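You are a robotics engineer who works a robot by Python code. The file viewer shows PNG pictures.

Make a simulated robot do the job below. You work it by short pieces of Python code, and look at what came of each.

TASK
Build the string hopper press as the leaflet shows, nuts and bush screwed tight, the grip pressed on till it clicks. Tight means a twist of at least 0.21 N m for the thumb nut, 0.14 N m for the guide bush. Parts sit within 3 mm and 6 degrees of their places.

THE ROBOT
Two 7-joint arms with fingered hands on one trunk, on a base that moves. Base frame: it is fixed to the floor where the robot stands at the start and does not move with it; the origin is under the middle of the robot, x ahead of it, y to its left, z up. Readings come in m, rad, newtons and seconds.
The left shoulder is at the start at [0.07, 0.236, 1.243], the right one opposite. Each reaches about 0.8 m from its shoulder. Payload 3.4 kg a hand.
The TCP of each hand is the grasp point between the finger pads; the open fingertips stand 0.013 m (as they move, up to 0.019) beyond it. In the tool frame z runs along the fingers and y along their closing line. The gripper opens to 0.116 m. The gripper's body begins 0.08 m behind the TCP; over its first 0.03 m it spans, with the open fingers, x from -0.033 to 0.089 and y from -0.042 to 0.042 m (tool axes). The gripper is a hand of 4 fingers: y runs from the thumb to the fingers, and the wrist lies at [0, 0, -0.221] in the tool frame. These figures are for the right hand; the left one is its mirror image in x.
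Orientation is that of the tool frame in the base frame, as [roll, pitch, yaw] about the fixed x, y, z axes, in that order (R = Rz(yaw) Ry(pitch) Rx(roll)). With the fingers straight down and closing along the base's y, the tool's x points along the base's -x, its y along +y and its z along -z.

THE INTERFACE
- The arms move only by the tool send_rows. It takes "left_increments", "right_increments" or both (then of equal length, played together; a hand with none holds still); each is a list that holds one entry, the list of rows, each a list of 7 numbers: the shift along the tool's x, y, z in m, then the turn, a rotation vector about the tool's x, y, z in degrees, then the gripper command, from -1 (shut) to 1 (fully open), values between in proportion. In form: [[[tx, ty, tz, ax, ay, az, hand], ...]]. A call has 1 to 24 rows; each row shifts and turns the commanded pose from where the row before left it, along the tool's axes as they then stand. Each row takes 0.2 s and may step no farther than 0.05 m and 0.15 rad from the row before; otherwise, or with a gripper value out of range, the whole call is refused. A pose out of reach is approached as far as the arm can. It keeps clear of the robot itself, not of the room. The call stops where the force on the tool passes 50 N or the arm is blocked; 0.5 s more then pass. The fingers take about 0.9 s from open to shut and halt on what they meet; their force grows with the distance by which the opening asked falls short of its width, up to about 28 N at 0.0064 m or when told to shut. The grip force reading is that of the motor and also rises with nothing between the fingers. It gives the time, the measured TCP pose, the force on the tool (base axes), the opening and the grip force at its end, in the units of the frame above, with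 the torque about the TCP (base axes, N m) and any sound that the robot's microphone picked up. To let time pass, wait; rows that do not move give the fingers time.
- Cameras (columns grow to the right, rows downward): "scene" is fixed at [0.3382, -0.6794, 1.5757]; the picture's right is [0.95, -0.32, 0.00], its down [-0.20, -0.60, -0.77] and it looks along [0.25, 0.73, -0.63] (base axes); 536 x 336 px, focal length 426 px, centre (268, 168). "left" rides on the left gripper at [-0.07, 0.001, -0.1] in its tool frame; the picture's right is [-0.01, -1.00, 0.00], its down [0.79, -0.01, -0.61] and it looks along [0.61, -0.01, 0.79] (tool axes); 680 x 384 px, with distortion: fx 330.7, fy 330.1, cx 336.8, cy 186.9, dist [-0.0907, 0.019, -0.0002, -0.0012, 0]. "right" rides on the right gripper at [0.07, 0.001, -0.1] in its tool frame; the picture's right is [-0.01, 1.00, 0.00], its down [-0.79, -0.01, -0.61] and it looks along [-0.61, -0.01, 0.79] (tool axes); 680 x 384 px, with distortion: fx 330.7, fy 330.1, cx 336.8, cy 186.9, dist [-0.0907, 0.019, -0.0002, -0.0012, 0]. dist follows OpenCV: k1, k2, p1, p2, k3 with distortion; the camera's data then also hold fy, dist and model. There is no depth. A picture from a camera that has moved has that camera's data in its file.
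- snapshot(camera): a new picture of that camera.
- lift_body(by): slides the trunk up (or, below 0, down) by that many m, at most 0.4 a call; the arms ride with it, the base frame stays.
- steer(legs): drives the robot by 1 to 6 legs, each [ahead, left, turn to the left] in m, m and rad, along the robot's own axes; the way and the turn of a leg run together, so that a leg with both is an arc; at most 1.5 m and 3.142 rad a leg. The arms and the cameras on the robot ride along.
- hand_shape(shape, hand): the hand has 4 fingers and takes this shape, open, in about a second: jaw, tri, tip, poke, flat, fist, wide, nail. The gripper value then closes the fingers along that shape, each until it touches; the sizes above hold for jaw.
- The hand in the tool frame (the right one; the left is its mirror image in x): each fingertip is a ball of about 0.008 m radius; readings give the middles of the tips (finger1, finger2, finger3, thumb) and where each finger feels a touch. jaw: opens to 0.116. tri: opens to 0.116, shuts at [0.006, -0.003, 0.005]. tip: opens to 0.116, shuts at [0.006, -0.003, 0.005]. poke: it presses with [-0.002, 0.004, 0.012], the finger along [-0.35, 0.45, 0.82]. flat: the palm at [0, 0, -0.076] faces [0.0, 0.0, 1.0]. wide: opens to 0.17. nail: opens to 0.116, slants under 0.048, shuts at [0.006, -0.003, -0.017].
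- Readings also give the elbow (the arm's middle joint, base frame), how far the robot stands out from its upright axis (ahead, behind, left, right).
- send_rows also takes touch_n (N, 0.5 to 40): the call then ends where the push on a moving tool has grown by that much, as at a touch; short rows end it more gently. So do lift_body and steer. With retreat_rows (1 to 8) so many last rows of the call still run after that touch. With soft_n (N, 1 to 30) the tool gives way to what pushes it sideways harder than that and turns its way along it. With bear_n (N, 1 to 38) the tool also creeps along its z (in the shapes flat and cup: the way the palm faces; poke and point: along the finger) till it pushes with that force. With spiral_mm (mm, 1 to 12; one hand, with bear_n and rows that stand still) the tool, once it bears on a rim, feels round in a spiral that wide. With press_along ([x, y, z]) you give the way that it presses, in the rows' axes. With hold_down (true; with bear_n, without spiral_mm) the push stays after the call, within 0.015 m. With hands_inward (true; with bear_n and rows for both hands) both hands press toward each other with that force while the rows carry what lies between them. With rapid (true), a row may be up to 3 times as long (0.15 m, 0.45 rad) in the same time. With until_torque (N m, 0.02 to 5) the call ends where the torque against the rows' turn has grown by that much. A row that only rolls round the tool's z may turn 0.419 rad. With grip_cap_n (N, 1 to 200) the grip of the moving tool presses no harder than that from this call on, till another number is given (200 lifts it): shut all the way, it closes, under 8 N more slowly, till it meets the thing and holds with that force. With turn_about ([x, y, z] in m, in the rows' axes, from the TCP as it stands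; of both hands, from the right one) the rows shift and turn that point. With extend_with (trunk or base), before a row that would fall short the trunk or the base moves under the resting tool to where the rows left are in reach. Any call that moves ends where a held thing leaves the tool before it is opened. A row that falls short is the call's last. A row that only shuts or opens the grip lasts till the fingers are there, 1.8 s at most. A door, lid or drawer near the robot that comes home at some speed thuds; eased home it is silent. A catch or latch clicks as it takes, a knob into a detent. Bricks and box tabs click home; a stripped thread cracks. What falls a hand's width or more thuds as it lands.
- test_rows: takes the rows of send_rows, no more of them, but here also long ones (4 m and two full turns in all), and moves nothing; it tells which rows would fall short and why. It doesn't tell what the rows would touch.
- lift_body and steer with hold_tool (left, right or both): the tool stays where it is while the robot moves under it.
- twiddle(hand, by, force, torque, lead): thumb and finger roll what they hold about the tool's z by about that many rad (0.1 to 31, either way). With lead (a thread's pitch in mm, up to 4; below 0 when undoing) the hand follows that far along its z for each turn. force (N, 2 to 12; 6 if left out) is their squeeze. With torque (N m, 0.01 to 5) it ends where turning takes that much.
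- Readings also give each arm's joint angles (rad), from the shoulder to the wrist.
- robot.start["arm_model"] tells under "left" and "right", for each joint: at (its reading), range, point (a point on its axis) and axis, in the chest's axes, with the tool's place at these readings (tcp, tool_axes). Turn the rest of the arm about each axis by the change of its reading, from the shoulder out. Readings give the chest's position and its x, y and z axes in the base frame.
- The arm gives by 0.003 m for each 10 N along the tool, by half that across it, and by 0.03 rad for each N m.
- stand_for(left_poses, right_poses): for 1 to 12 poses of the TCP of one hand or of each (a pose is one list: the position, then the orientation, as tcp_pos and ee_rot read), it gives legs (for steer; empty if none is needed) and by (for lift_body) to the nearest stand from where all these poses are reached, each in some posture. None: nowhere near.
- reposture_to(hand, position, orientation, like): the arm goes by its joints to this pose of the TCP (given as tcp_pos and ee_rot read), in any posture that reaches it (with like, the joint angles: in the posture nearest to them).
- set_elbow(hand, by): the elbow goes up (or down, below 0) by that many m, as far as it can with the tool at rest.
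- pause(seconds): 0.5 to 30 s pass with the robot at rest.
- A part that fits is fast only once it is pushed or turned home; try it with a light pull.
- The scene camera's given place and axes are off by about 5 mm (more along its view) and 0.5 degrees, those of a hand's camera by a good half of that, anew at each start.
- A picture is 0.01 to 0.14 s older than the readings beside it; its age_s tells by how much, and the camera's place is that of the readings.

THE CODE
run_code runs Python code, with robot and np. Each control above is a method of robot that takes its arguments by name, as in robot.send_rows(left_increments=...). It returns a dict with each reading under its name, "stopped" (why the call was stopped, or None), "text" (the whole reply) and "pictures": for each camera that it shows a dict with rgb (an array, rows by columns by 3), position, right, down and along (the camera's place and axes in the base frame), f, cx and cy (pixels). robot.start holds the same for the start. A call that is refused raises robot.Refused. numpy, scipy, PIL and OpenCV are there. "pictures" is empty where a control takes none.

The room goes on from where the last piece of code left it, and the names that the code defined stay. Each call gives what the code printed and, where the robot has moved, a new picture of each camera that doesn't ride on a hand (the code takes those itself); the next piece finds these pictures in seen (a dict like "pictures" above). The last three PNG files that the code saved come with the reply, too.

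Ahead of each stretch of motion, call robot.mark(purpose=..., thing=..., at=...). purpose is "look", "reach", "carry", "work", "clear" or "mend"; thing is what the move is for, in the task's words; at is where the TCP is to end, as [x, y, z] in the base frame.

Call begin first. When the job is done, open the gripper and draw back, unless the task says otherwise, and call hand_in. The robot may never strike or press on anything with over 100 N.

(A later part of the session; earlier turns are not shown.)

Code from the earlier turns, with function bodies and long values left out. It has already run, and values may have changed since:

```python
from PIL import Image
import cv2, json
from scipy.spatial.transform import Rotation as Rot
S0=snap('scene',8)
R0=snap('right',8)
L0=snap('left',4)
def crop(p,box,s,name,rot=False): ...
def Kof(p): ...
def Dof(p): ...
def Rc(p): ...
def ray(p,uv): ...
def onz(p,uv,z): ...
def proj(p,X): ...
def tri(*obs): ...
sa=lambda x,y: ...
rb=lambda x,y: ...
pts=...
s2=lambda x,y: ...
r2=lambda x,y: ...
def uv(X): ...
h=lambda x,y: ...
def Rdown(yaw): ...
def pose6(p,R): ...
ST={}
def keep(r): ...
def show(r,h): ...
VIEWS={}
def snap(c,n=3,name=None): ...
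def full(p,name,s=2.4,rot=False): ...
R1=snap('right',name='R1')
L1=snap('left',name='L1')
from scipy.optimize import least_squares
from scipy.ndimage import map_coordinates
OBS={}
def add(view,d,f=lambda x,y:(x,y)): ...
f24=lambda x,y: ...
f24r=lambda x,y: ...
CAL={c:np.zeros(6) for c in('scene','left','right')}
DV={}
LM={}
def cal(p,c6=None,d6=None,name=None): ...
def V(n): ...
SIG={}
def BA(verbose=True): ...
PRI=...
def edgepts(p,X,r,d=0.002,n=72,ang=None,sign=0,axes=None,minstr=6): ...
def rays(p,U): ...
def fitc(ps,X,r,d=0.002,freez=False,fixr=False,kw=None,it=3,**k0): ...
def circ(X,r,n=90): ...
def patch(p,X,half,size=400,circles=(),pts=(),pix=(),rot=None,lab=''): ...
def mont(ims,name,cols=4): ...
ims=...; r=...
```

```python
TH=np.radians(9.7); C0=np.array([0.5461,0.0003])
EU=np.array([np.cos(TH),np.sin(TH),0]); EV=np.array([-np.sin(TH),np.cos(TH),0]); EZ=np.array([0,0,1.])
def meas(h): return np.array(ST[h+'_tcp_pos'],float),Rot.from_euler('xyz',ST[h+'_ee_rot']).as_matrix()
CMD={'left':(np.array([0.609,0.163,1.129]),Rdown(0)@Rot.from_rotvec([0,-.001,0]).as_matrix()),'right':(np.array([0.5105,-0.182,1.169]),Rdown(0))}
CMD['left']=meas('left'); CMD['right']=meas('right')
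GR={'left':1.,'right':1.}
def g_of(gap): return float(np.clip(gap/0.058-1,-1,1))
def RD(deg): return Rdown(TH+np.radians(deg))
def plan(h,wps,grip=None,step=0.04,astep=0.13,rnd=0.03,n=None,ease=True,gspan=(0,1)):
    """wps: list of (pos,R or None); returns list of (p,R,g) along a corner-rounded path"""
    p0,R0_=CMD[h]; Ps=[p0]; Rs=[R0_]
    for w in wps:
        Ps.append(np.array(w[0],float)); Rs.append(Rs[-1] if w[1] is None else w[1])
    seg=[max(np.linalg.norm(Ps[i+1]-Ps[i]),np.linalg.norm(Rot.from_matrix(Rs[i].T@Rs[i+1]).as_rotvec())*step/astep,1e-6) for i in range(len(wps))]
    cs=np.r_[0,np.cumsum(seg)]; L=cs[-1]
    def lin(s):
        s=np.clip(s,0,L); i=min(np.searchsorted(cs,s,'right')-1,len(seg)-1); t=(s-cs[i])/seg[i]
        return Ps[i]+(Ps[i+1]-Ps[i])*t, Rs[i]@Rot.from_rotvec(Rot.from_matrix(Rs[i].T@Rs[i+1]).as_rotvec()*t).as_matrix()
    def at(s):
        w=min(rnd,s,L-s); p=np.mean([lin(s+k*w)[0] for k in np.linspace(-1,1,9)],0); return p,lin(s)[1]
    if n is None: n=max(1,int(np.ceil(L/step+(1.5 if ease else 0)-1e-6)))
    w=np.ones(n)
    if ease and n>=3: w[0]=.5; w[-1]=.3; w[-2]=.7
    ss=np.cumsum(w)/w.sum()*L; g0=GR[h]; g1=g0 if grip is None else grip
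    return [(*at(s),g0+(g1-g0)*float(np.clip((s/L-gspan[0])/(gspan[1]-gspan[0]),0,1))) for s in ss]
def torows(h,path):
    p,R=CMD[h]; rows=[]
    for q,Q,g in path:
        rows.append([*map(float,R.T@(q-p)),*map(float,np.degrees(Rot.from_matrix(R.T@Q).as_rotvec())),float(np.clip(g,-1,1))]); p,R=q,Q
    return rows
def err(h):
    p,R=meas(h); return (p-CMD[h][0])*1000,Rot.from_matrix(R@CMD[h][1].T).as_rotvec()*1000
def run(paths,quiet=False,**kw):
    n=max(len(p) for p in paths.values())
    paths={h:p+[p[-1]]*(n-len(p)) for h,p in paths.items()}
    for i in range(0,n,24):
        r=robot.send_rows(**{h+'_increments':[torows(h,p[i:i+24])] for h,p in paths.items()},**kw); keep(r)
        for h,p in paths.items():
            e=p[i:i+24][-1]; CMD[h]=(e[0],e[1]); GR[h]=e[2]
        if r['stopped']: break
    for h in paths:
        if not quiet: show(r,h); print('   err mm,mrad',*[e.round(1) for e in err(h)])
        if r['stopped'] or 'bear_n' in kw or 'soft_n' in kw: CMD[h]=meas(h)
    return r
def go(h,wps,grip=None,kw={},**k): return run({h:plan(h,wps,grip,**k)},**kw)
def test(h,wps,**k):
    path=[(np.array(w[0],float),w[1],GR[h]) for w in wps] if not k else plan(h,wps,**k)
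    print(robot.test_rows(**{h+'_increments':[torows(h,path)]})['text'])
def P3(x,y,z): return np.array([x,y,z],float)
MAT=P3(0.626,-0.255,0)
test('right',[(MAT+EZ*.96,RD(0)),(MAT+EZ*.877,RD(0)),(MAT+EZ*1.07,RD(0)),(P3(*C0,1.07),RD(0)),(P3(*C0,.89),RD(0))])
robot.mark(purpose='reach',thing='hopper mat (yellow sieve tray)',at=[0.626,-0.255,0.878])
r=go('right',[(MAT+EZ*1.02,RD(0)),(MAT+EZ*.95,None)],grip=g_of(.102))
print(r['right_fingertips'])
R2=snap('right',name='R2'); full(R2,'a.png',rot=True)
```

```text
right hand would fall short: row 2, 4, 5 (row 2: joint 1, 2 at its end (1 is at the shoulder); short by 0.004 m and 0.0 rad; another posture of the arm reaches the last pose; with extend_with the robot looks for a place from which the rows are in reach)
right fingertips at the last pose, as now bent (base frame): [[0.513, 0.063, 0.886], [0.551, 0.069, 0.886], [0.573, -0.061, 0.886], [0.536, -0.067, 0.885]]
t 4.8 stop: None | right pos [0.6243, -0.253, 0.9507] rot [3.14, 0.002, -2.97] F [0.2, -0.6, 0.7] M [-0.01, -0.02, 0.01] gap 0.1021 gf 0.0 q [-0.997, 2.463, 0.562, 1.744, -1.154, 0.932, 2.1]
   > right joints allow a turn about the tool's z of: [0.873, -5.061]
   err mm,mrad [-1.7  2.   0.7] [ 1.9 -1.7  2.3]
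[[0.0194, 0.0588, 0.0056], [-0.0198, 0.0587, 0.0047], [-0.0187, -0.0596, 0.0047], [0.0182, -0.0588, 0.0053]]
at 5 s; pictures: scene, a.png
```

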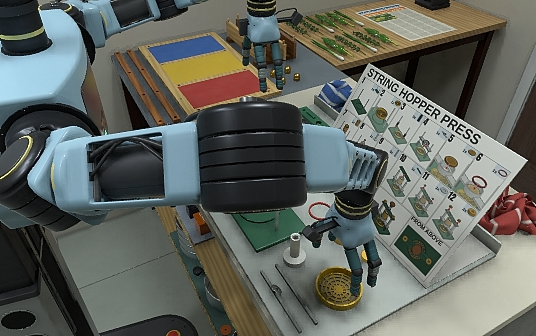

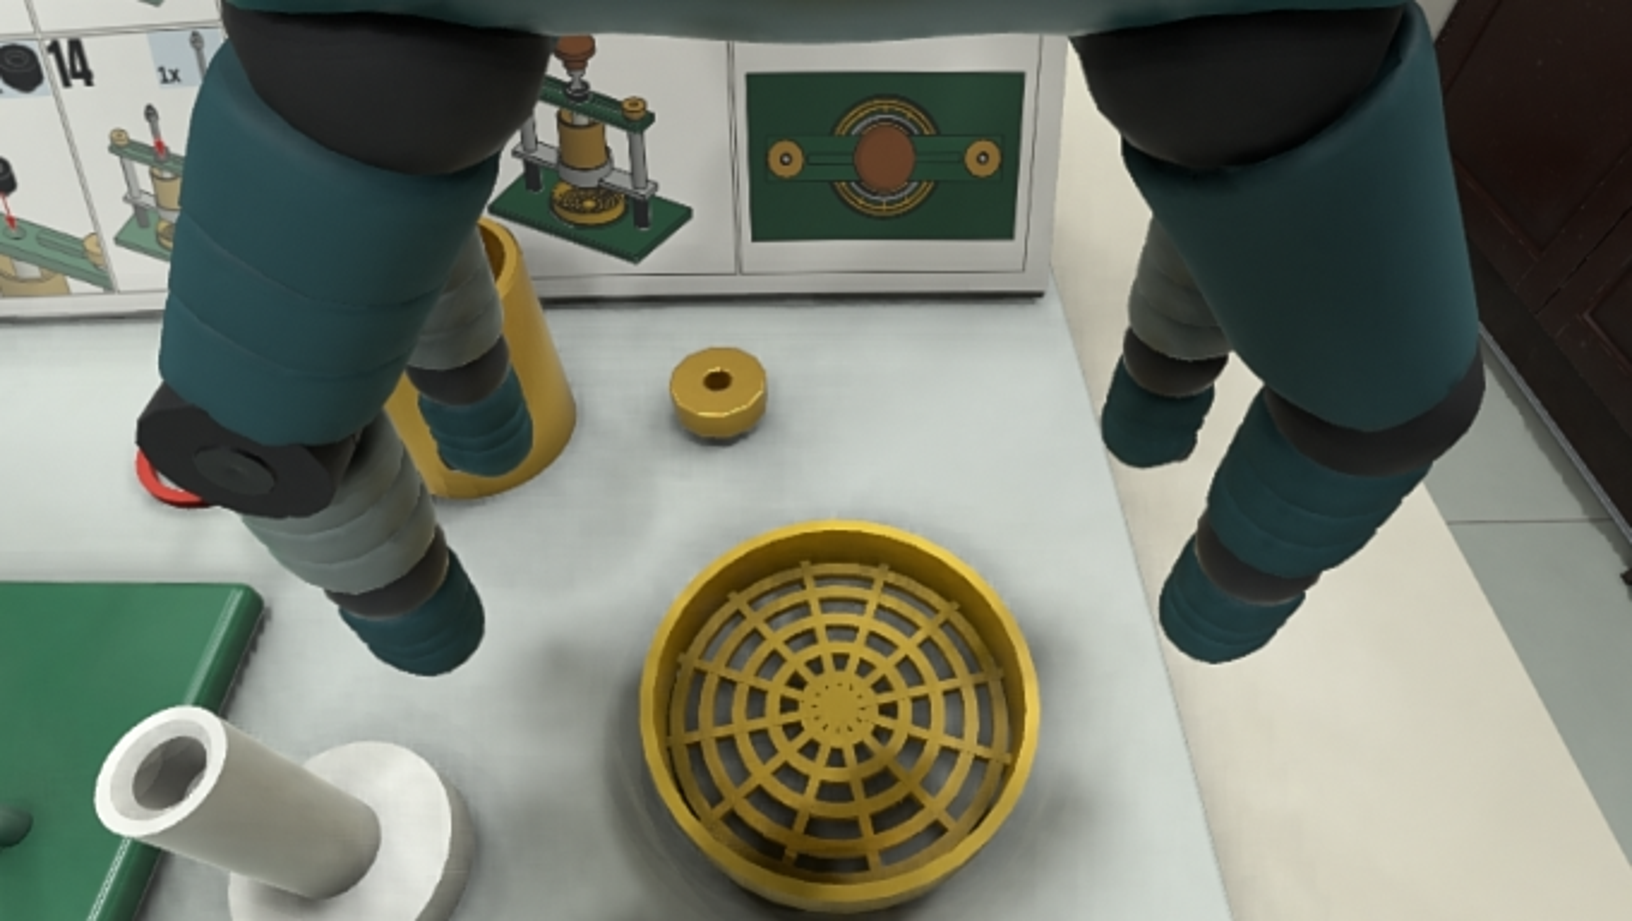

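```python
AM=robot.start['arm_model']
def chest(): return np.array(ST['chest position']),np.array(ST['chest axes']).T
def fk(h,q,ch=None):
    m=AM[h]; R=np.eye(3); t=np.zeros(3); J=[]
    for i in range(7):
        a=np.array(m['axis'][i]); a/=np.linalg.norm(a); p=np.array(m['point'][i]); J.append(R@p+t)
        Ri=Rot.from_rotvec(a*(q[i]-m['at'][i])).as_matrix(); t=R@(p-Ri@p)+t; R=R@Ri
    c,A=ch or chest()
    return c+A@(R@np.array(m['tcp'])+t),A@R@np.array(m['tool_axes']).T,[c+A@j for j in J]
def ik(h,p,R,q0,ez=None,ch=None):
    rg=np.array(AM[h]['range'])
    def res(q):
        a,B,J=fk(h,q,ch); o=[(a-p)*100,Rot.from_matrix(B@R.T).as_rotvec()*20,(q-q0)*.01]
        if ez is not None: o.append([(J[3][2]-ez)*10])
        return np.concatenate(o)
    s=least_squares(res,np.clip(q0,rg[:,0]+1e-3,rg[:,1]-1e-3),bounds=(rg[:,0],rg[:,1])); a,B,J=fk(h,s.x,ch)
    return s.x,round(np.linalg.norm(a-p)*1000,1),J[3]
q=np.array(ST['right_joint angles']); print(fk('right',q)[0],ST['right_elbow'],ST['chest position'],AM['right']['range'])
for nm,p in [('here',MAT+EZ*.95),('mat',MAT+EZ*.877),('over',P3(*C0,1.07)),('seat',P3(*C0,.89)),('top',P3(*C0,1.15))]:
    qq=q
    for ez in (1.35,1.3,1.25,1.2,1.15,1.1):
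        qq,e,el=ik('right',p,RD(0),qq,ez); print(nm,ez,qq.round(2),e,el.round(2))
add('R2',{'nutR':(717,379),'mat c':(838,708),'piston top':(161,771)},f24r)
BA(); 
x,E,e=fitc([V(v) for v in ('R0','R1','R2')],[.626,-.255,.877],.0438,d=.0015,freez=True); print(x,e)
print(fitc(V('R2'),x[:3],.047,d=.0015,ang=(-90,90))[0])
```

```text
[ 0.6209 -0.2531  0.9512] [0.4095, -0.3973, 1.3429] [0.144, 0.0, 1.2435] [[-1.15192, 2.96706], [-0.40143, 2.56563], [-2.56563, 2.56563], [0.03491, 2.51327], [-2.86234, 2.86234], [-2.00713, 2.00713], [-3.00197, 3.00197]]
here 1.35 [-0.98  2.51  0.51  1.72 -1.09  0.9   2.06] 0.0 [ 0.42 -0.39  1.35]
here 1.3 [-1.15  2.34  0.79  1.72 -1.32  1.08  2.14] 0.0 [ 0.41 -0.42  1.31]
here 1.25 [-1.15  2.34  0.79  1.72 -1.32  1.08  2.14] 0.2 [ 0.41 -0.42  1.31]
here 1.2 [-1.15  2.34  0.79  1.72 -1.33  1.08  2.14] 0.3 [ 0.41 -0.42  1.31]
here 1.15 [-1.15  2.34  0.79  1.72 -1.33  1.08  2.14] 0.5 [ 0.41 -0.42  1.31]
here 1.1 [-1.15  2.33  0.79  1.72 -1.33  1.08  2.14] 0.7 [ 0.41 -0.42  1.31]
mat 1.35 [-1.15  2.57  0.48  1.65 -1.14  0.73  2.09] 3.9 [ 0.44 -0.37  1.32]
mat 1.3 [-1.15  2.57  0.48  1.65 -1.14  0.73  2.09] 3.9 [ 0.44 -0.37  1.32]
mat 1.25 [-1.15  2.57  0.48  1.65 -1.14  0.73  2.09] 3.9 [ 0.44 -0.37  1.32]
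mat 1.2 [-1.15  2.57  0.48  1.65 -1.14  0.73  2.09] 3.8 [ 0.44 -0.37  1.32]
mat 1.15 [-1.15  2.57  0.48  1.65 -1.14  0.73  2.09] 3.8 [ 0.44 -0.37  1.32]
mat 1.1 [-1.15  2.57  0.48  1.65 -1.14  0.73  2.09] 3.8 [ 0.44 -0.37  1.32]
over 1.35 [-1.15  2.57  1.31  2.02 -1.28  1.22  2.78] 35.2 [ 0.44 -0.36  1.34]
over 1.3 [-1.15  2.57  1.31  2.02 -1.28  1.22  2.78] 35.2 [ 0.44 -0.36  1.34]
over 1.25 [-1.15  2.57  1.31  2.02 -1.28  1.22  2.78] 35.2 [ 0.44 -0.36  1.34]
over 1.2 [-1.15  2.57  1.31  2.02 -1.28  1.22  2.78] 35.2 [ 0.44 -0.36  1.34]
over 1.15 [-1.15  2.57  1.31  2.02 -1.28  1.22  2.78] 35.2 [ 0.44 -0.36  1.34]
over 1.1 [-1.15  2.57  1.31  2.02 -1.28  1.22  2.78] 35.2 [ 0.44 -0.36  1.34]
seat 1.35 [-1.15  2.57  0.81  2.13 -1.57  0.67  2.84] 83.4 [ 0.44 -0.37  1.32]
seat 1.3 [-1.15  2.57  0.81  2.13 -1.57  0.67  2.84] 83.4 [ 0.44 -0.37  1.32]
seat 1.25 [-1.15  2.57  0.81  2.13 -1.57  0.67  2.84] 83.4 [ 0.44 -0.37  1.32]
seat 1.2 [-1.15  2.57  0.81  2.13 -1.57  0.67  2.84] 83.4 [ 0.44 -0.37  1.32]
seat 1.15 [-1.15  2.57  0.81  2.13 -1.57  0.67  2.84] 83.4 [ 0.44 -0.37  1.32]
seat 1.1 [-1.15  2.57  0.81  2.13 -1.57  0.67  2.84] 83.4 [ 0.44 -0.37  1.32]
top 1.35 [-1.15  2.57  1.52  1.94 -1.2   1.43  2.76] 33.1 [ 0.44 -0.36  1.34]
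top 1.3 [-1.15  2.57  1.52  1.94 -1.2   1.43  2.76] 33.1 [ 0.44 -0.36  1.34]
top 1.25 [-1.15  2.57  1.52  1.94 -1.2   1.43  2.76] 33.1 [ 0.44 -0.36  1.34]
top 1.2 [-1.15  2.57  1.52  1.94 -1.2   1.43  2.76] 33.1 [ 0.44 -0.36  1.34]
top 1.15 [-1.15  2.57  1.52  1.94 -1.2   1.43  2.76] 33.1 [ 0.44 -0.36  1.34]
top 1.1 [-1.15  2.57  1.52  1.94 -1.2   1.43  2.76] 33.1 [ 0.44 -0.36  1.34]
L0 rms 0.24 []
L1 rms 0.26 []
R0 rms 0.26 []
R1 rms 0.32 []
R2 rms 0.14 []
S0 rms 0.29 []
{'scene': array([-3.1567,  0.923 ,  4.8566, -2.5174,  3.3091,  2.646 ]), 'left': array([ 2.7156, -2.3598, -0.7852, -5.3327, -2.8283, -3.8367]), 'right': array([ 0.5519,  0.821 , -2.7077,  0.7588, -1.9405,  4.318 ])}
[ 0.6237 -0.2549  0.8797  0.0435] 0.20197418946352233
[ 0.6249 -0.2561  0.8797  0.0449]
at 5 s; pictures: none, as the robot has not moved
```

```python
rng=np.random.default_rng(0)
def sols(h,p,R,ez,n=12):
    rg=np.array(AM[h]['range']); out=[]
    for i in range(n):
        q,e,el=ik(h,p,R,rng.uniform(rg[:,0],rg[:,1]),ez)
        if e<1 and abs(el[2]-ez)<.01 and not any(np.abs(q-o[0]).max()<.1 for o in out): out.append((q,el))
    return out
for nm,p in [('hover',MAT+EZ*1.05),('mat',MAT+EZ*.877),('over',P3(*C0,1.07)),('seat',P3(*C0,.89)),('top',P3(*C0,1.15))]:
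    for ez in (1.3,1.24,1.15):
        for q,el in sols('right',p,RD(0),ez,8):
            if el[1]<-.2 and q[1]<1.57 and q[5]>0: print(nm,ez,q.round(2),el.round(2))
```

```text
hover 1.3 [ 1.94  0.94 -1.96  1.74 -1.37  1.46  2.15] [ 0.39 -0.44  1.3 ]
hover 1.15 [ 1.01  0.79 -0.75  1.74 -1.91  2.01  2.11] [ 0.4  -0.42  1.15]
mat 1.3 [ 1.92  0.63 -2.56  1.62 -1.23  0.81  2.11] [ 0.44 -0.38  1.3 ]
mat 1.15 [ 1.03  0.89 -1.3   1.62 -1.91  1.43  2.11] [ 0.38 -0.43  1.15]
over 1.3 [ 1.79  0.33 -1.65  1.76 -1.37  1.52  2.82] [ 0.47 -0.3   1.3 ]
over 1.24 [ 1.54  0.31 -1.39  1.76 -1.57  1.74  2.85] [ 0.48 -0.29  1.24]
seat 1.3 [ 1.85  0.06 -2.28  1.67 -1.29  0.87  2.81] [ 0.48 -0.23  1.3 ]
seat 1.24 [ 1.6   0.22 -2.01  1.67 -1.58  1.13  2.85] [ 0.48 -0.27  1.24]
seat 1.15 [ 1.22  0.31 -1.6   1.67 -1.92  1.48  2.79] [ 0.46 -0.29  1.15]
top 1.3 [ 1.76  0.29 -1.38  1.68 -1.36  1.79  2.83] [ 0.48 -0.29  1.3 ]
at 5 s; pictures: none, as the robot has not moved
```

```python
q=np.array(ST['right_joint angles'])
def sim(h,qa,qb):
    T=[fk(h,qa+(qb-qa)*t) for t in np.linspace(0,1,21)]
    P=np.array([t[0] for t in T]); tilt=np.degrees([np.arccos(-t[1][2,2]) for t in T]); E=np.array([t[2][3] for t in T])
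    return P,tilt,E
for ps in [P3(.6,-.27,1.05),P3(.55,-.3,1.1),P3(.55,-.38,1.05),P3(.5,-.42,1.05),P3(.52,-.42,1.12)]:
    qa,e,el=ik('right',ps,RD(0),q)
    for pe in [ps,MAT+EZ*1.03]:
        qb,e2,el2=ik('right',pe,RD(0),np.array([1.6,.9,-1.6,1.74,-1.5,1.6,2.15]),1.26)
        P,tilt,E=sim('right',qa,qb)
        print(ps,pe,qa.round(2),qb.round(2),e,e2,'\n   min',P.min(0).round(2),'max',P.max(0).round(2),'tilt',tilt.max().round(),'elb',E.min(0).round(2))
```

```text
code12:5: RuntimeWarning: invalid value encountered in arccos
  P=np.array([t[0] for t in T]); tilt=np.degrees([np.arccos(-t[1][2,2]) for t in T]); E=np.array([t[2][3] for t in T])
[ 0.6  -0.27  1.05] [ 0.6  -0.27  1.05] [-0.71  2.33  0.56  1.86 -1.09  1.17  2.06] [ 1.69  1.08 -1.63  1.86 -1.5   1.6   2.18] 0.0 0.0 
   min [ 0.54 -0.44  1.02] max [ 0.6  -0.27  1.09] tilt nan elb [ 0.22 -0.51  1.22]
[ 0.6  -0.27  1.05] [ 0.626 -0.255  1.03 ] [-0.71  2.33  0.56  1.86 -1.09  1.17  2.06] [ 1.68  0.97 -1.69  1.75 -1.51  1.54  2.17] 0.0 0.0 
   min [ 0.55 -0.45  1.  ] max [ 0.63 -0.25  1.08] tilt nan elb [ 0.23 -0.51  1.21]
[ 0.55 -0.3   1.1 ] [ 0.55 -0.3   1.1 ] [-0.42  2.12  0.48  2.03 -1.12  1.36  2.06] [ 1.69  1.27 -1.46  2.03 -1.43  1.76  2.18] 0.0 0.0 
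   min [ 0.52 -0.39  1.08] max [ 0.55 -0.3   1.11] tilt nan elb [ 0.22 -0.51  1.24]
[ 0.55 -0.3   1.1 ] [ 0.626 -0.255  1.03 ] [-0.42  2.12  0.48  2.03 -1.12  1.36  2.06] [ 1.68  0.97 -1.69  1.75 -1.51  1.54  2.17] 0.0 0.0 
   min [ 0.54 -0.39  1.01] max [ 0.63 -0.25  1.1 ] tilt nan elb [ 0.23 -0.51  1.21]
[ 0.55 -0.38  1.05] [ 0.55 -0.38  1.05] [-0.27  2.1   0.08  1.96 -1.15  1.2   1.81] [ 2.01  1.44 -1.95  1.96 -1.5   1.6   1.91] 0.0 0.0 
   min [ 0.51 -0.45  1.02] max [ 0.55 -0.38  1.06] tilt nan elb [ 0.2  -0.51  1.24]
[ 0.55 -0.38  1.05] [ 0.626 -0.255  1.03 ] [-0.27  2.1   0.08  1.96 -1.15  1.2   1.81] [ 1.68  0.97 -1.69  1.75 -1.51  1.54  2.17] 0.0 0.0 
   min [ 0.53 -0.42  0.99] max [ 0.63 -0.25  1.05] tilt nan elb [ 0.22 -0.51  1.21]
[ 0.5  -0.42  1.05] [ 0.5  -0.42  1.05] [ 0.    2.34 -0.36  2.08 -0.95  0.98  1.57] [ 1.14  1.7  -1.07  2.08 -1.49  1.6   1.8 ] 0.0 0.0 
   min [ 0.47 -0.45  1.04] max [ 0.5  -0.42  1.06] tilt nan elb [ 0.17 -0.51  1.26]
[ 0.5  -0.42  1.05] [ 0.626 -0.255  1.03 ] [ 0.    2.34 -0.36  2.08 -0.95  0.98  1.57] [ 1.68  0.97 -1.69  1.75 -1.51  1.54  2.17] 0.0 0.0 
   min [ 0.49 -0.44  0.98] max [ 0.63 -0.25  1.05] tilt nan elb [ 0.19 -0.51  1.22]
[ 0.52 -0.42  1.12] [ 0.52 -0.42  1.12] [ 0.08  2.27 -0.2   1.95 -0.93  1.26  1.58] [ 2.86  1.55 -2.57  1.95 -1.44  1.84  1.81] 0.0 0.0 
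   min [ 0.46 -0.48  1.07] max [ 0.52 -0.4   1.13] tilt nan elb [ 0.14 -0.51  1.22]
[ 0.52 -0.42  1.12] [ 0.626 -0.255  1.03 ] [ 0.08  2.27 -0.2   1.95 -0.93  1.26  1.58] [ 1.68  0.97 -1.69  1.75 -1.51  1.54  2.17] 0.0 0.0 
   min [ 0.51 -0.45  1.01] max [ 0.63 -0.25  1.12] tilt nan elb [ 0.19 -0.51  1.22]
at 5 s; pictures: none, as the robot has not moved
```

```python
CMD['right']=meas('right')
robot.mark(purpose='reach',thing='hopper mat (yellow sieve tray)',at=[0.626,-0.255,1.0])
r=go('right',[(P3(.615,-.26,1.0),None),(P3(.57,-.29,1.08),RD(0))])
pe=P3(.625,-.255,1.0)
qb,e2,el2=ik('right',pe,RD(0),np.array([1.6,.9,-1.6,1.74,-1.5,1.6,2.15]),1.24); print(qb,el2)
r=robot.reposture_to(hand='right',position=list(map(float,pe)),orientation=pose6(pe,RD(0))[3:],like=list(map(float,qb)))
show(r,'right'); CMD['right']=(pe,RD(0)); print(err('right'),r['right_elbow'],r['chest position'])
R3=snap('right',name='R3'); full(R3,'a.png',rot=True)
test('right',[(MAT+EZ*.877,RD(0)),(MAT+EZ*1.07,RD(0)),(P3(*C0,1.07),RD(0)),(P3(*C0,.89),RD(0))])
```

```text
t 6.5 stop: None | right pos [0.5695, -0.292, 1.0806] rot [3.138, 0.004, -2.972] F [0.1, -0.3, 0.0] M [0.01, -0.01, 0.03] gap 0.1021 gf 0.1 q [-0.525, 2.18, 0.508, 1.988, -1.122, 1.276, 2.063]
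   > right joints allow a turn about the tool's z of: [1.047, -5.061]
   err mm,mrad [-0.5 -2.   0.6] [ 4.2 -3.3  0.3]
[ 1.5475  0.9763 -1.6138  1.7488 -1.5951  1.5121  2.1771] [ 0.3887 -0.4467  1.24  ]
t 9.8 stop: None | right pos [0.6254, -0.257, 0.9999] rot [-3.141, -0.001, -2.972] F [0.2, 0.6, 0.9] M [-0.01, -0.02, 0.02] gap 0.1021 gf 0.1 q [1.518, 0.986, -1.564, 1.765, -1.609, 1.541, 2.183]
(array([ 0.4, -2. , -0.1]), array([-0.7528,  0.8857,  0.296 ])) [0.3853, -0.4451, 1.2346] [0.1439, 0.0001, 1.241]
every row is in reach
right fingertips at the last pose, as now bent (base frame): [[0.517, 0.055, 0.885], [0.555, 0.062, 0.885], [0.575, -0.055, 0.885], [0.537, -0.061, 0.885]]
at 10 s; pictures: scene, a.png
```

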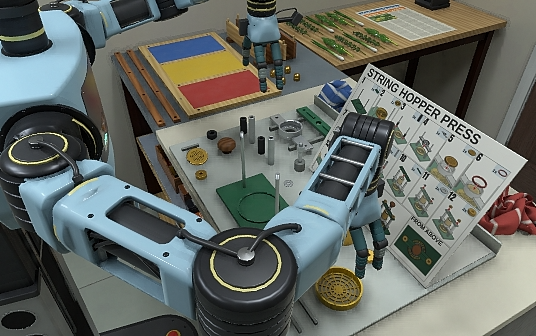

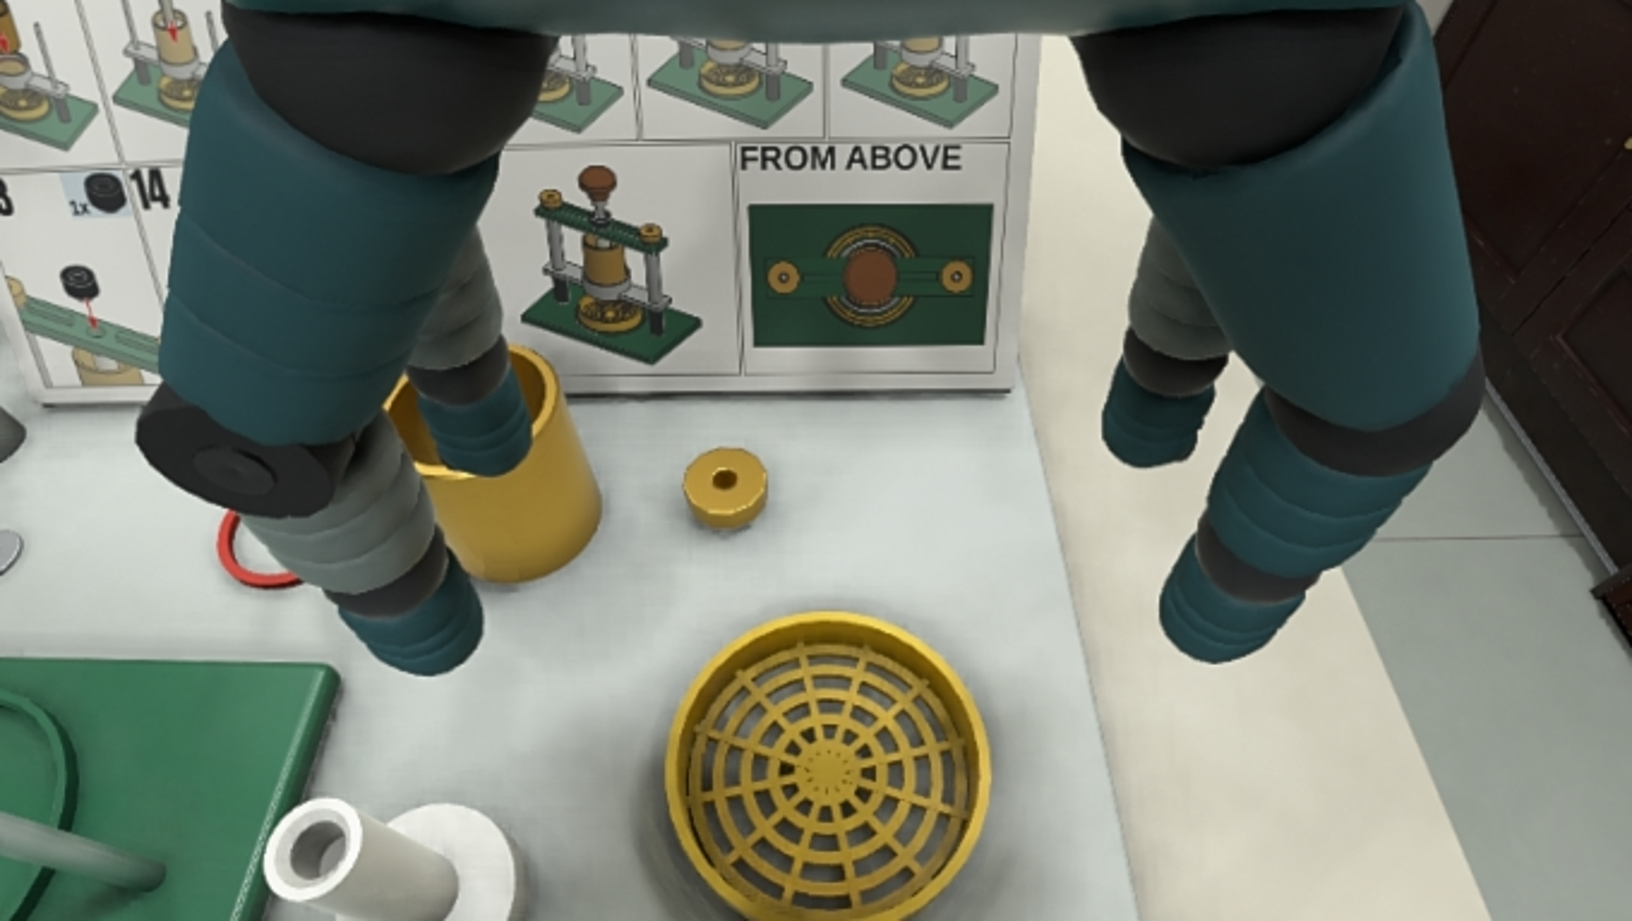

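```python
add('R3',{'nutR':(724,478),'mat c':(827,770),'piston top':(318,851),'postR bot':(148,872)},f24r)
BA(); print({k:(v*1000).round(1) for k,v in DV.items()})
for v in ('R1','R2','R3'):
    print(v,onz(V(v),OBS[v,'mat c'],LM['mat c'][2]))
print(LM['mat c'])
x,E,e=fitc([V(v) for v in ('R0','R1','R2','R3')],[.625,-.255,.879],.0438,d=.0015,freez=True); print(x,e)
def rcrop(p,box,s,name): # box in the coordinates of the 2.4x turned picture
    x0,y0,x1,y1=box; crop(p,(int(680-x1/2.4),int(384-y1/2.4),int(680-x0/2.4),int(384-y0/2.4)),s,name,True)
rcrop(R2,(470,30,1050,290),6.5,'a.png'); rcrop(R1,(470,30,1020,480),6.5,'b.png')
```

```text
L0 rms 0.25 []
L1 rms 0.27 []
R0 rms 0.30 []
R1 rms 0.34 []
R2 rms 0.08 []
R3 rms 0.69 [('piston top', [0.4, 1.0]), ('postR bot', [-0.6, -1.5])]
S0 rms 0.33 []
{'scene': array([-3.0902,  0.3961,  5.8936, -2.7411,  3.4253,  2.8855]), 'left': array([ 3.1612, -2.3305, -0.6231, -5.236 , -2.47  , -3.5732]), 'right': array([ 1.0088,  0.9499, -2.5627,  0.516 , -2.8241,  3.2619])}
{'L0': array([ 0.2, -0.3,  0.2, -0.5, -0.3,  0.4]), 'L1': array([-0.1,  0.2, -0.3,  0.8,  0.7, -0.3]), 'R0': array([-0.2, -0.6,  0.2, -0.6, -0.2, -1. ]), 'R1': array([-0.2,  0.3,  0.2,  1.5, -0.1, -0.1]), 'R2': array([ 0.2,  0. ,  0.1,  0. , -0.4,  0.2]), 'R3': array([ 0.1,  0.3, -0.4, -0.8,  0.6,  0.4])}
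R1 [ 0.6245 -0.2558  0.866 ]
R2 [ 0.6248 -0.256   0.866 ]
R3 [ 0.6249 -0.2561  0.866 ]
[ 0.6249 -0.256   0.866 ]
[ 0.6238 -0.2547  0.8804  0.0435] 0.23924261091672225
at 10 s; pictures: a.png, b.png
```

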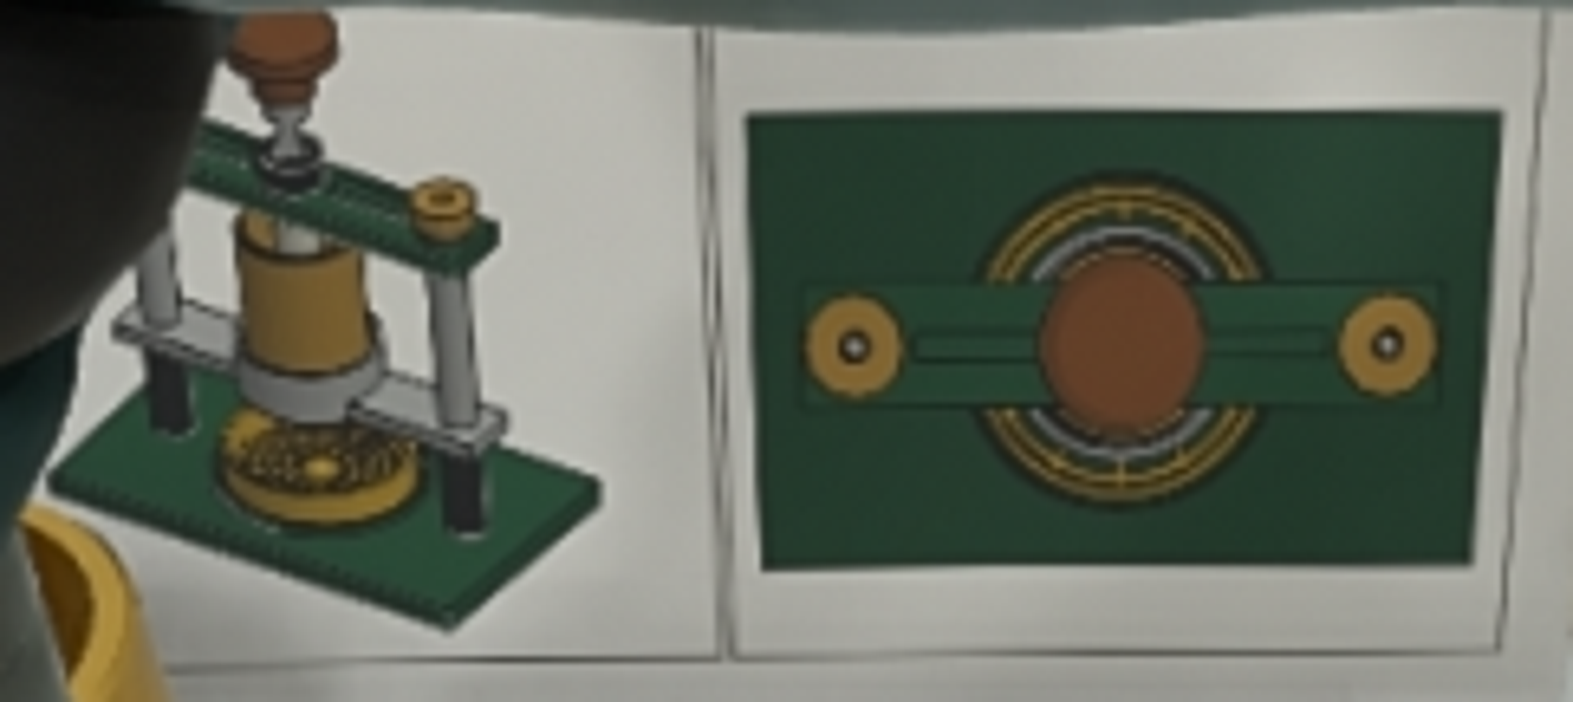

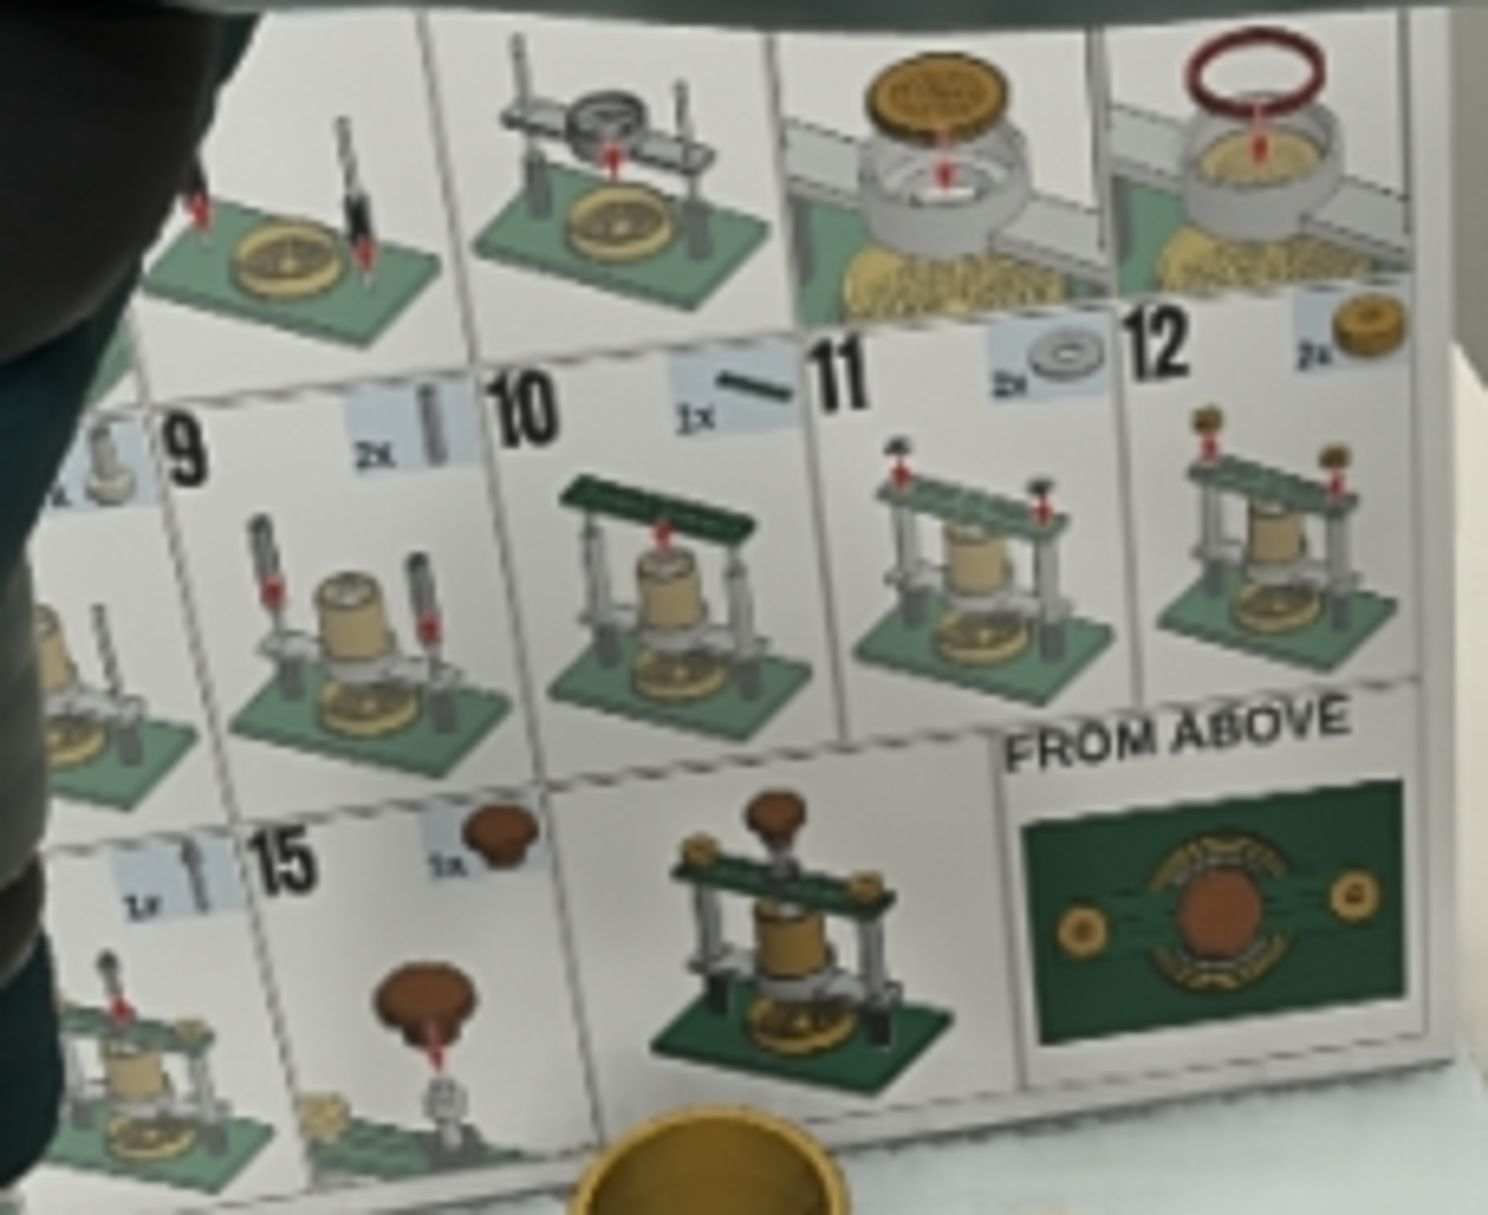

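```python
def sync(*hs):
    for h in hs: CMD[h]=meas(h)
def grip(h,g,n=1,quiet=False,**kw):
    r=run({h:[(CMD[h][0],CMD[h][1],g)]*n},quiet=quiet,**kw)
    if not quiet: print('   tips',r[h+'_fingertips'])
    return r
sync('right')
MAT=P3(.6248,-.256,0)
robot.mark(purpose='reach',thing='hopper mat (yellow sieve tray)',at=[0.625,-0.256,0.879])
r=go('right',[(MAT+EZ*.879,RD(0))])
r=grip('right',-1,grip_cap_n=10)
R4=snap('right',name='R4'); full(R4,'a.png',rot=True)
```

```text
t 11.2 stop: None | right pos [0.6238, -0.2542, 0.88] rot [-3.141, -0.001, -2.972] F [-0.7, -0.2, 0.1] M [0.01, 0.0, 0.0] gap 0.1021 gf 0.0 q [1.312, 0.913, -1.669, 1.648, -1.761, 1.285, 2.175]
   > right joints allow a turn about the tool's z of: [0.873, -5.061]
   err mm,mrad [-1.   1.8  1. ] [-0.8  0.9  0.3]
t 12.9 stop: None | right pos [0.6237, -0.2542, 0.8803] rot [-3.141, 0.0, -2.972] F [-0.5, 1.2, 0.2] M [-0.01, 0.0, 0.03] gap 0.0765 gf 10.1 q [1.312, 0.915, -1.667, 1.649, -1.761, 1.285, 2.175]
   > right_touch: [[0.0162, 0.0426, 0.0051], [-0.0159, 0.0423, 0.005], [-0.0159, -0.0397, 0.0052], [0.0186, -0.042, 0.004]]
   > right joints allow a turn about the tool's z of: [0.873, -5.061]
   err mm,mrad [-1.1  1.8  1.3] [-0.6 -0.1  0.3]
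   tips [[0.0191, 0.0476, 0.0036], [-0.0191, 0.0465, 0.0051], [-0.0191, -0.0448, 0.0051], [0.019, -0.0468, 0.0043]]
at 13 s; pictures: scene, a.png
```

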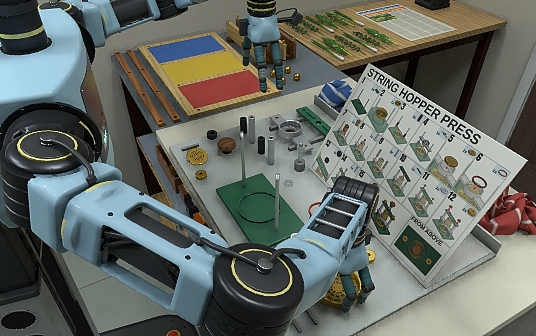

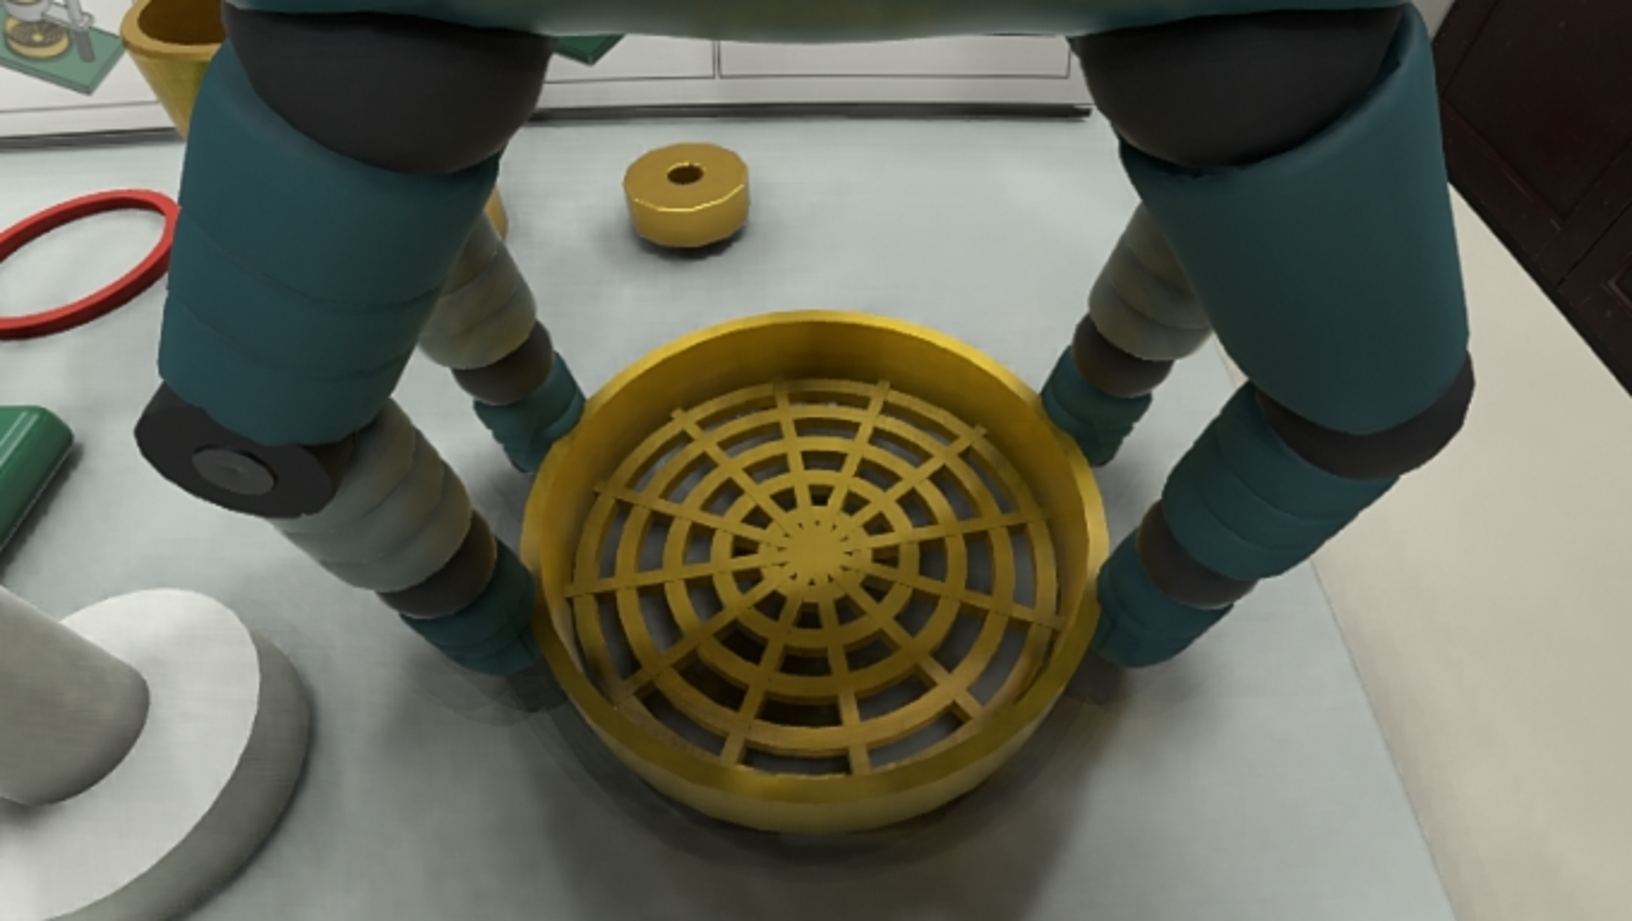

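```python
for n,pp,rr in [('R0',[0.3695,-0.1819,1.1693],[3.141,-0.001,3.141]),('R1',[0.5115,-0.182,1.1689],[-3.141,-0.005,-3.141]),('R2',[0.6243,-0.253,0.9507],[3.14,0.002,-2.97]),('R3',[0.6254,-0.257,0.9999],[-3.141,-0.001,-2.972]),('R4',[0.6237,-0.2542,0.8803],[-3.141,0.0,-2.972])]:
    R=Rot.from_euler('xyz',rr).as_matrix(); print(n,R.T@(VIEWS[n]['position']-pp),Rot.from_matrix(R.T@Rc(VIEWS[n])).as_rotvec())
CMD['right']=(P3(.6244,-.254,.8791),RD(0))
robot.mark(purpose='carry',thing='hopper mat (yellow sieve tray)',at=[0.546,0.0,0.892])
r=go('right',[(P3(.6244,-.254,.93),None),(P3(.60,-.20,1.085),None),(P3(*C0,1.095),None),(P3(*C0,.94),None)],step=.042,rnd=.035)
R5=snap('right',name='R5'); full(R5,'a.png',rot=True)
R=meas('right')[1]; print(R.T@(R5['position']-meas('right')[0]))
```

```text
R0 [ 0.0709  0.001  -0.0991] [-0.5107 -0.5115  1.5178]
R1 [ 0.0699  0.0012 -0.0989] [-0.5092 -0.5123  1.5186]
R2 [ 0.069   0.0006 -0.0974] [-0.5081 -0.5134  1.5198]
R3 [ 0.0688  0.0026 -0.1   ] [-0.5063 -0.514   1.5193]
R4 [ 0.0686  0.0015 -0.1003] [-0.5064 -0.5143  1.5189]
t 16.7 stop: None | right pos [0.5489, 0.002, 0.9408] rot [-3.139, -0.001, -2.972] F [0.2, 1.1, -0.4] M [-0.02, 0.0, 0.02] gap 0.0751 gf 9.8 q [1.459, 0.311, -1.698, 1.733, -1.705, 1.431, 2.843]
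   > right_touch: [[0.0149, 0.0429, 0.0052], [-0.0164, 0.0417, 0.0049], [-0.0168, -0.0393, 0.0048], [0.017, -0.0415, 0.0041]]
   > right joints allow a turn about the tool's z of: [0.175, -5.76]
   err mm,mrad [2.8 1.7 0.8] [-2.7  0.5  0.3]
[ 0.0702  0.0013 -0.0996]
at 17 s; pictures: scene, a.png
```

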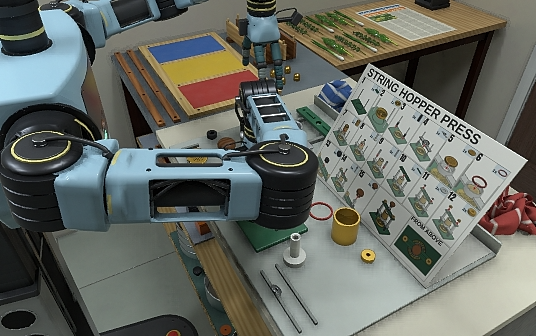

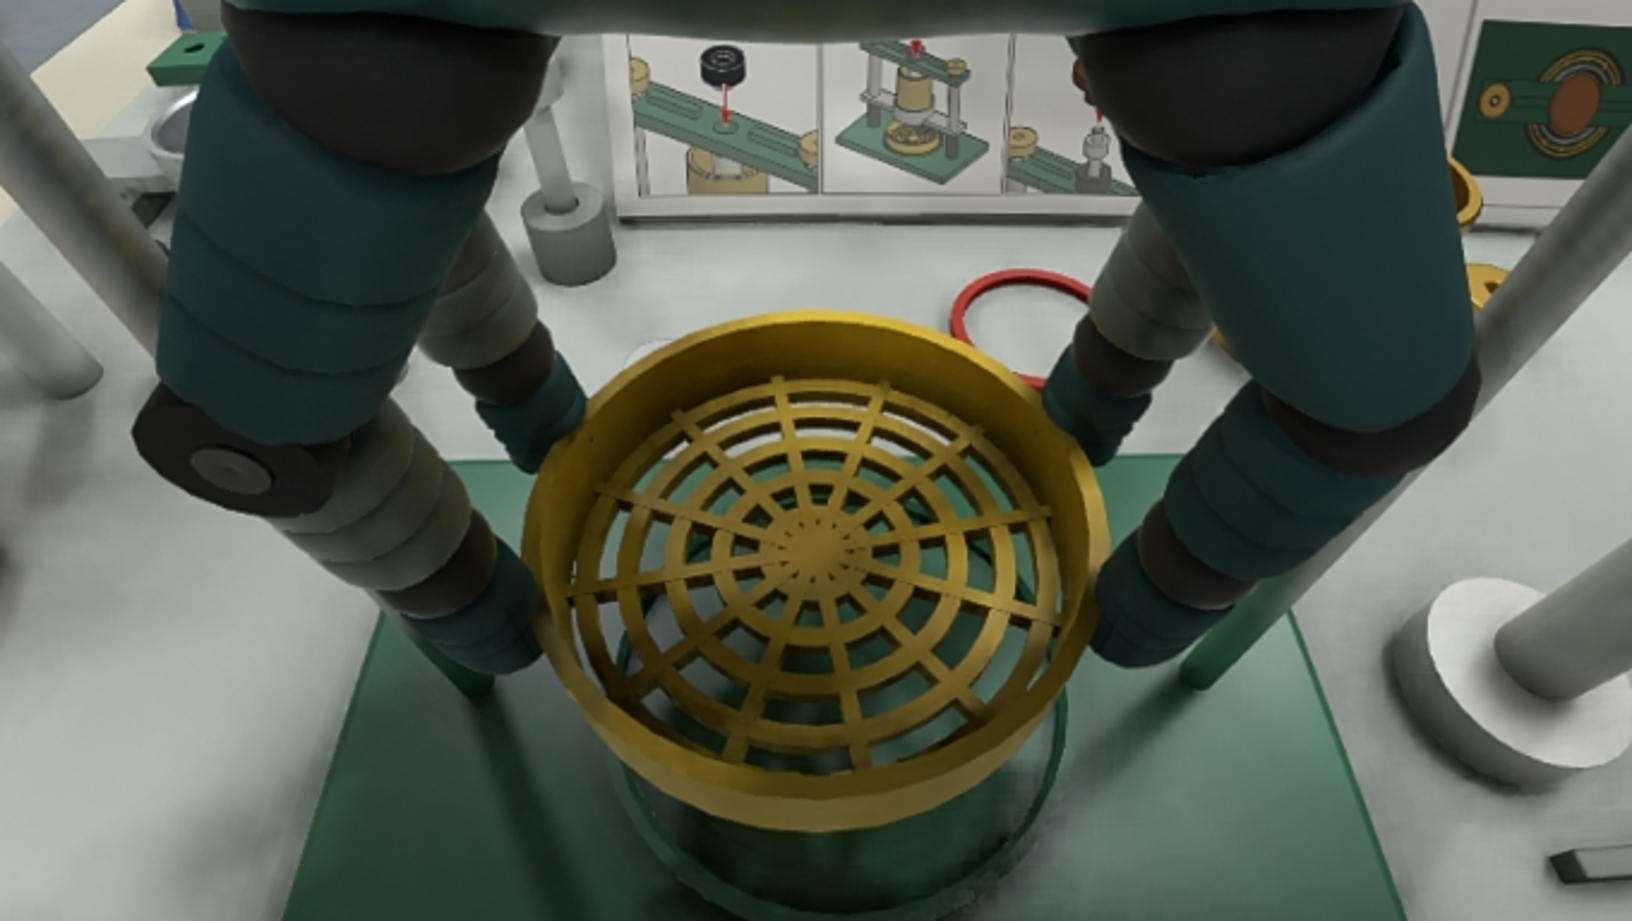

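```python
r=robot.pause(seconds=0.5); show(r,'right')
p=snap('right',1); print(p['position'],R5['position'])
R=meas('right')[1]; print(R.T@(p['position']-meas('right')[0]),Rot.from_matrix(R.T@Rc(p)).as_rotvec())
add('R4',{'nutR':(685,173)},f24r)
BA(False)
q=V('R5')
print('mat',onz(q,f24r(817,549),LM['mat c'][2]+0.9408-0.8803),'R4',onz(V('R4'),f24r(817,549),LM['mat c'][2]))
print('posts',onz(q,f24r(479,683),.875),onz(q,f24r(1197,675),.875),LM['postL bot'],LM['postR bot'])
x,E,e=fitc(q,[.546,0,.877],.048,d=.002,ang=(110,270)); print(x,e)
mont([patch(q,[.54,0,.877],130,800,circles=[x],pix=E[0],pts=[LM['postL bot'],LM['postR bot']])],'a.png',1)
```

```text
t 17.2 stop: None | right pos [0.5489, 0.0019, 0.9409] rot [-3.141, -0.001, -2.972] F [0.5, 0.1, -0.4] M [-0.01, 0.02, -0.01] gap 0.0769 gf 10.3 q [1.459, 0.311, -1.698, 1.733, -1.705, 1.431, 2.843]
   > right_touch: [[0.0159, 0.0425, 0.0052], [-0.0164, 0.0422, 0.0053], [-0.0154, -0.0402, 0.0045], [0.0155, -0.0421, 0.0051]]
[ 0.4795 -0.0084  1.0405] [ 0.4795 -0.0083  1.0405]
[ 0.0702  0.0015 -0.0995] [-0.5067 -0.5152  1.5186]
mat [0.5493 0.0047 0.9272] R4 [ 0.6254 -0.2512  0.8667]
posts [0.5338 0.0796 0.875 ] [ 0.561  -0.0808  0.875 ] [0.5334 0.0786 0.8772] [ 0.5601 -0.0789  0.8776]
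[0.5499 0.0008 0.877  0.05  ] 0.424475956249036
at 17 s; pictures: scene, a.png
```

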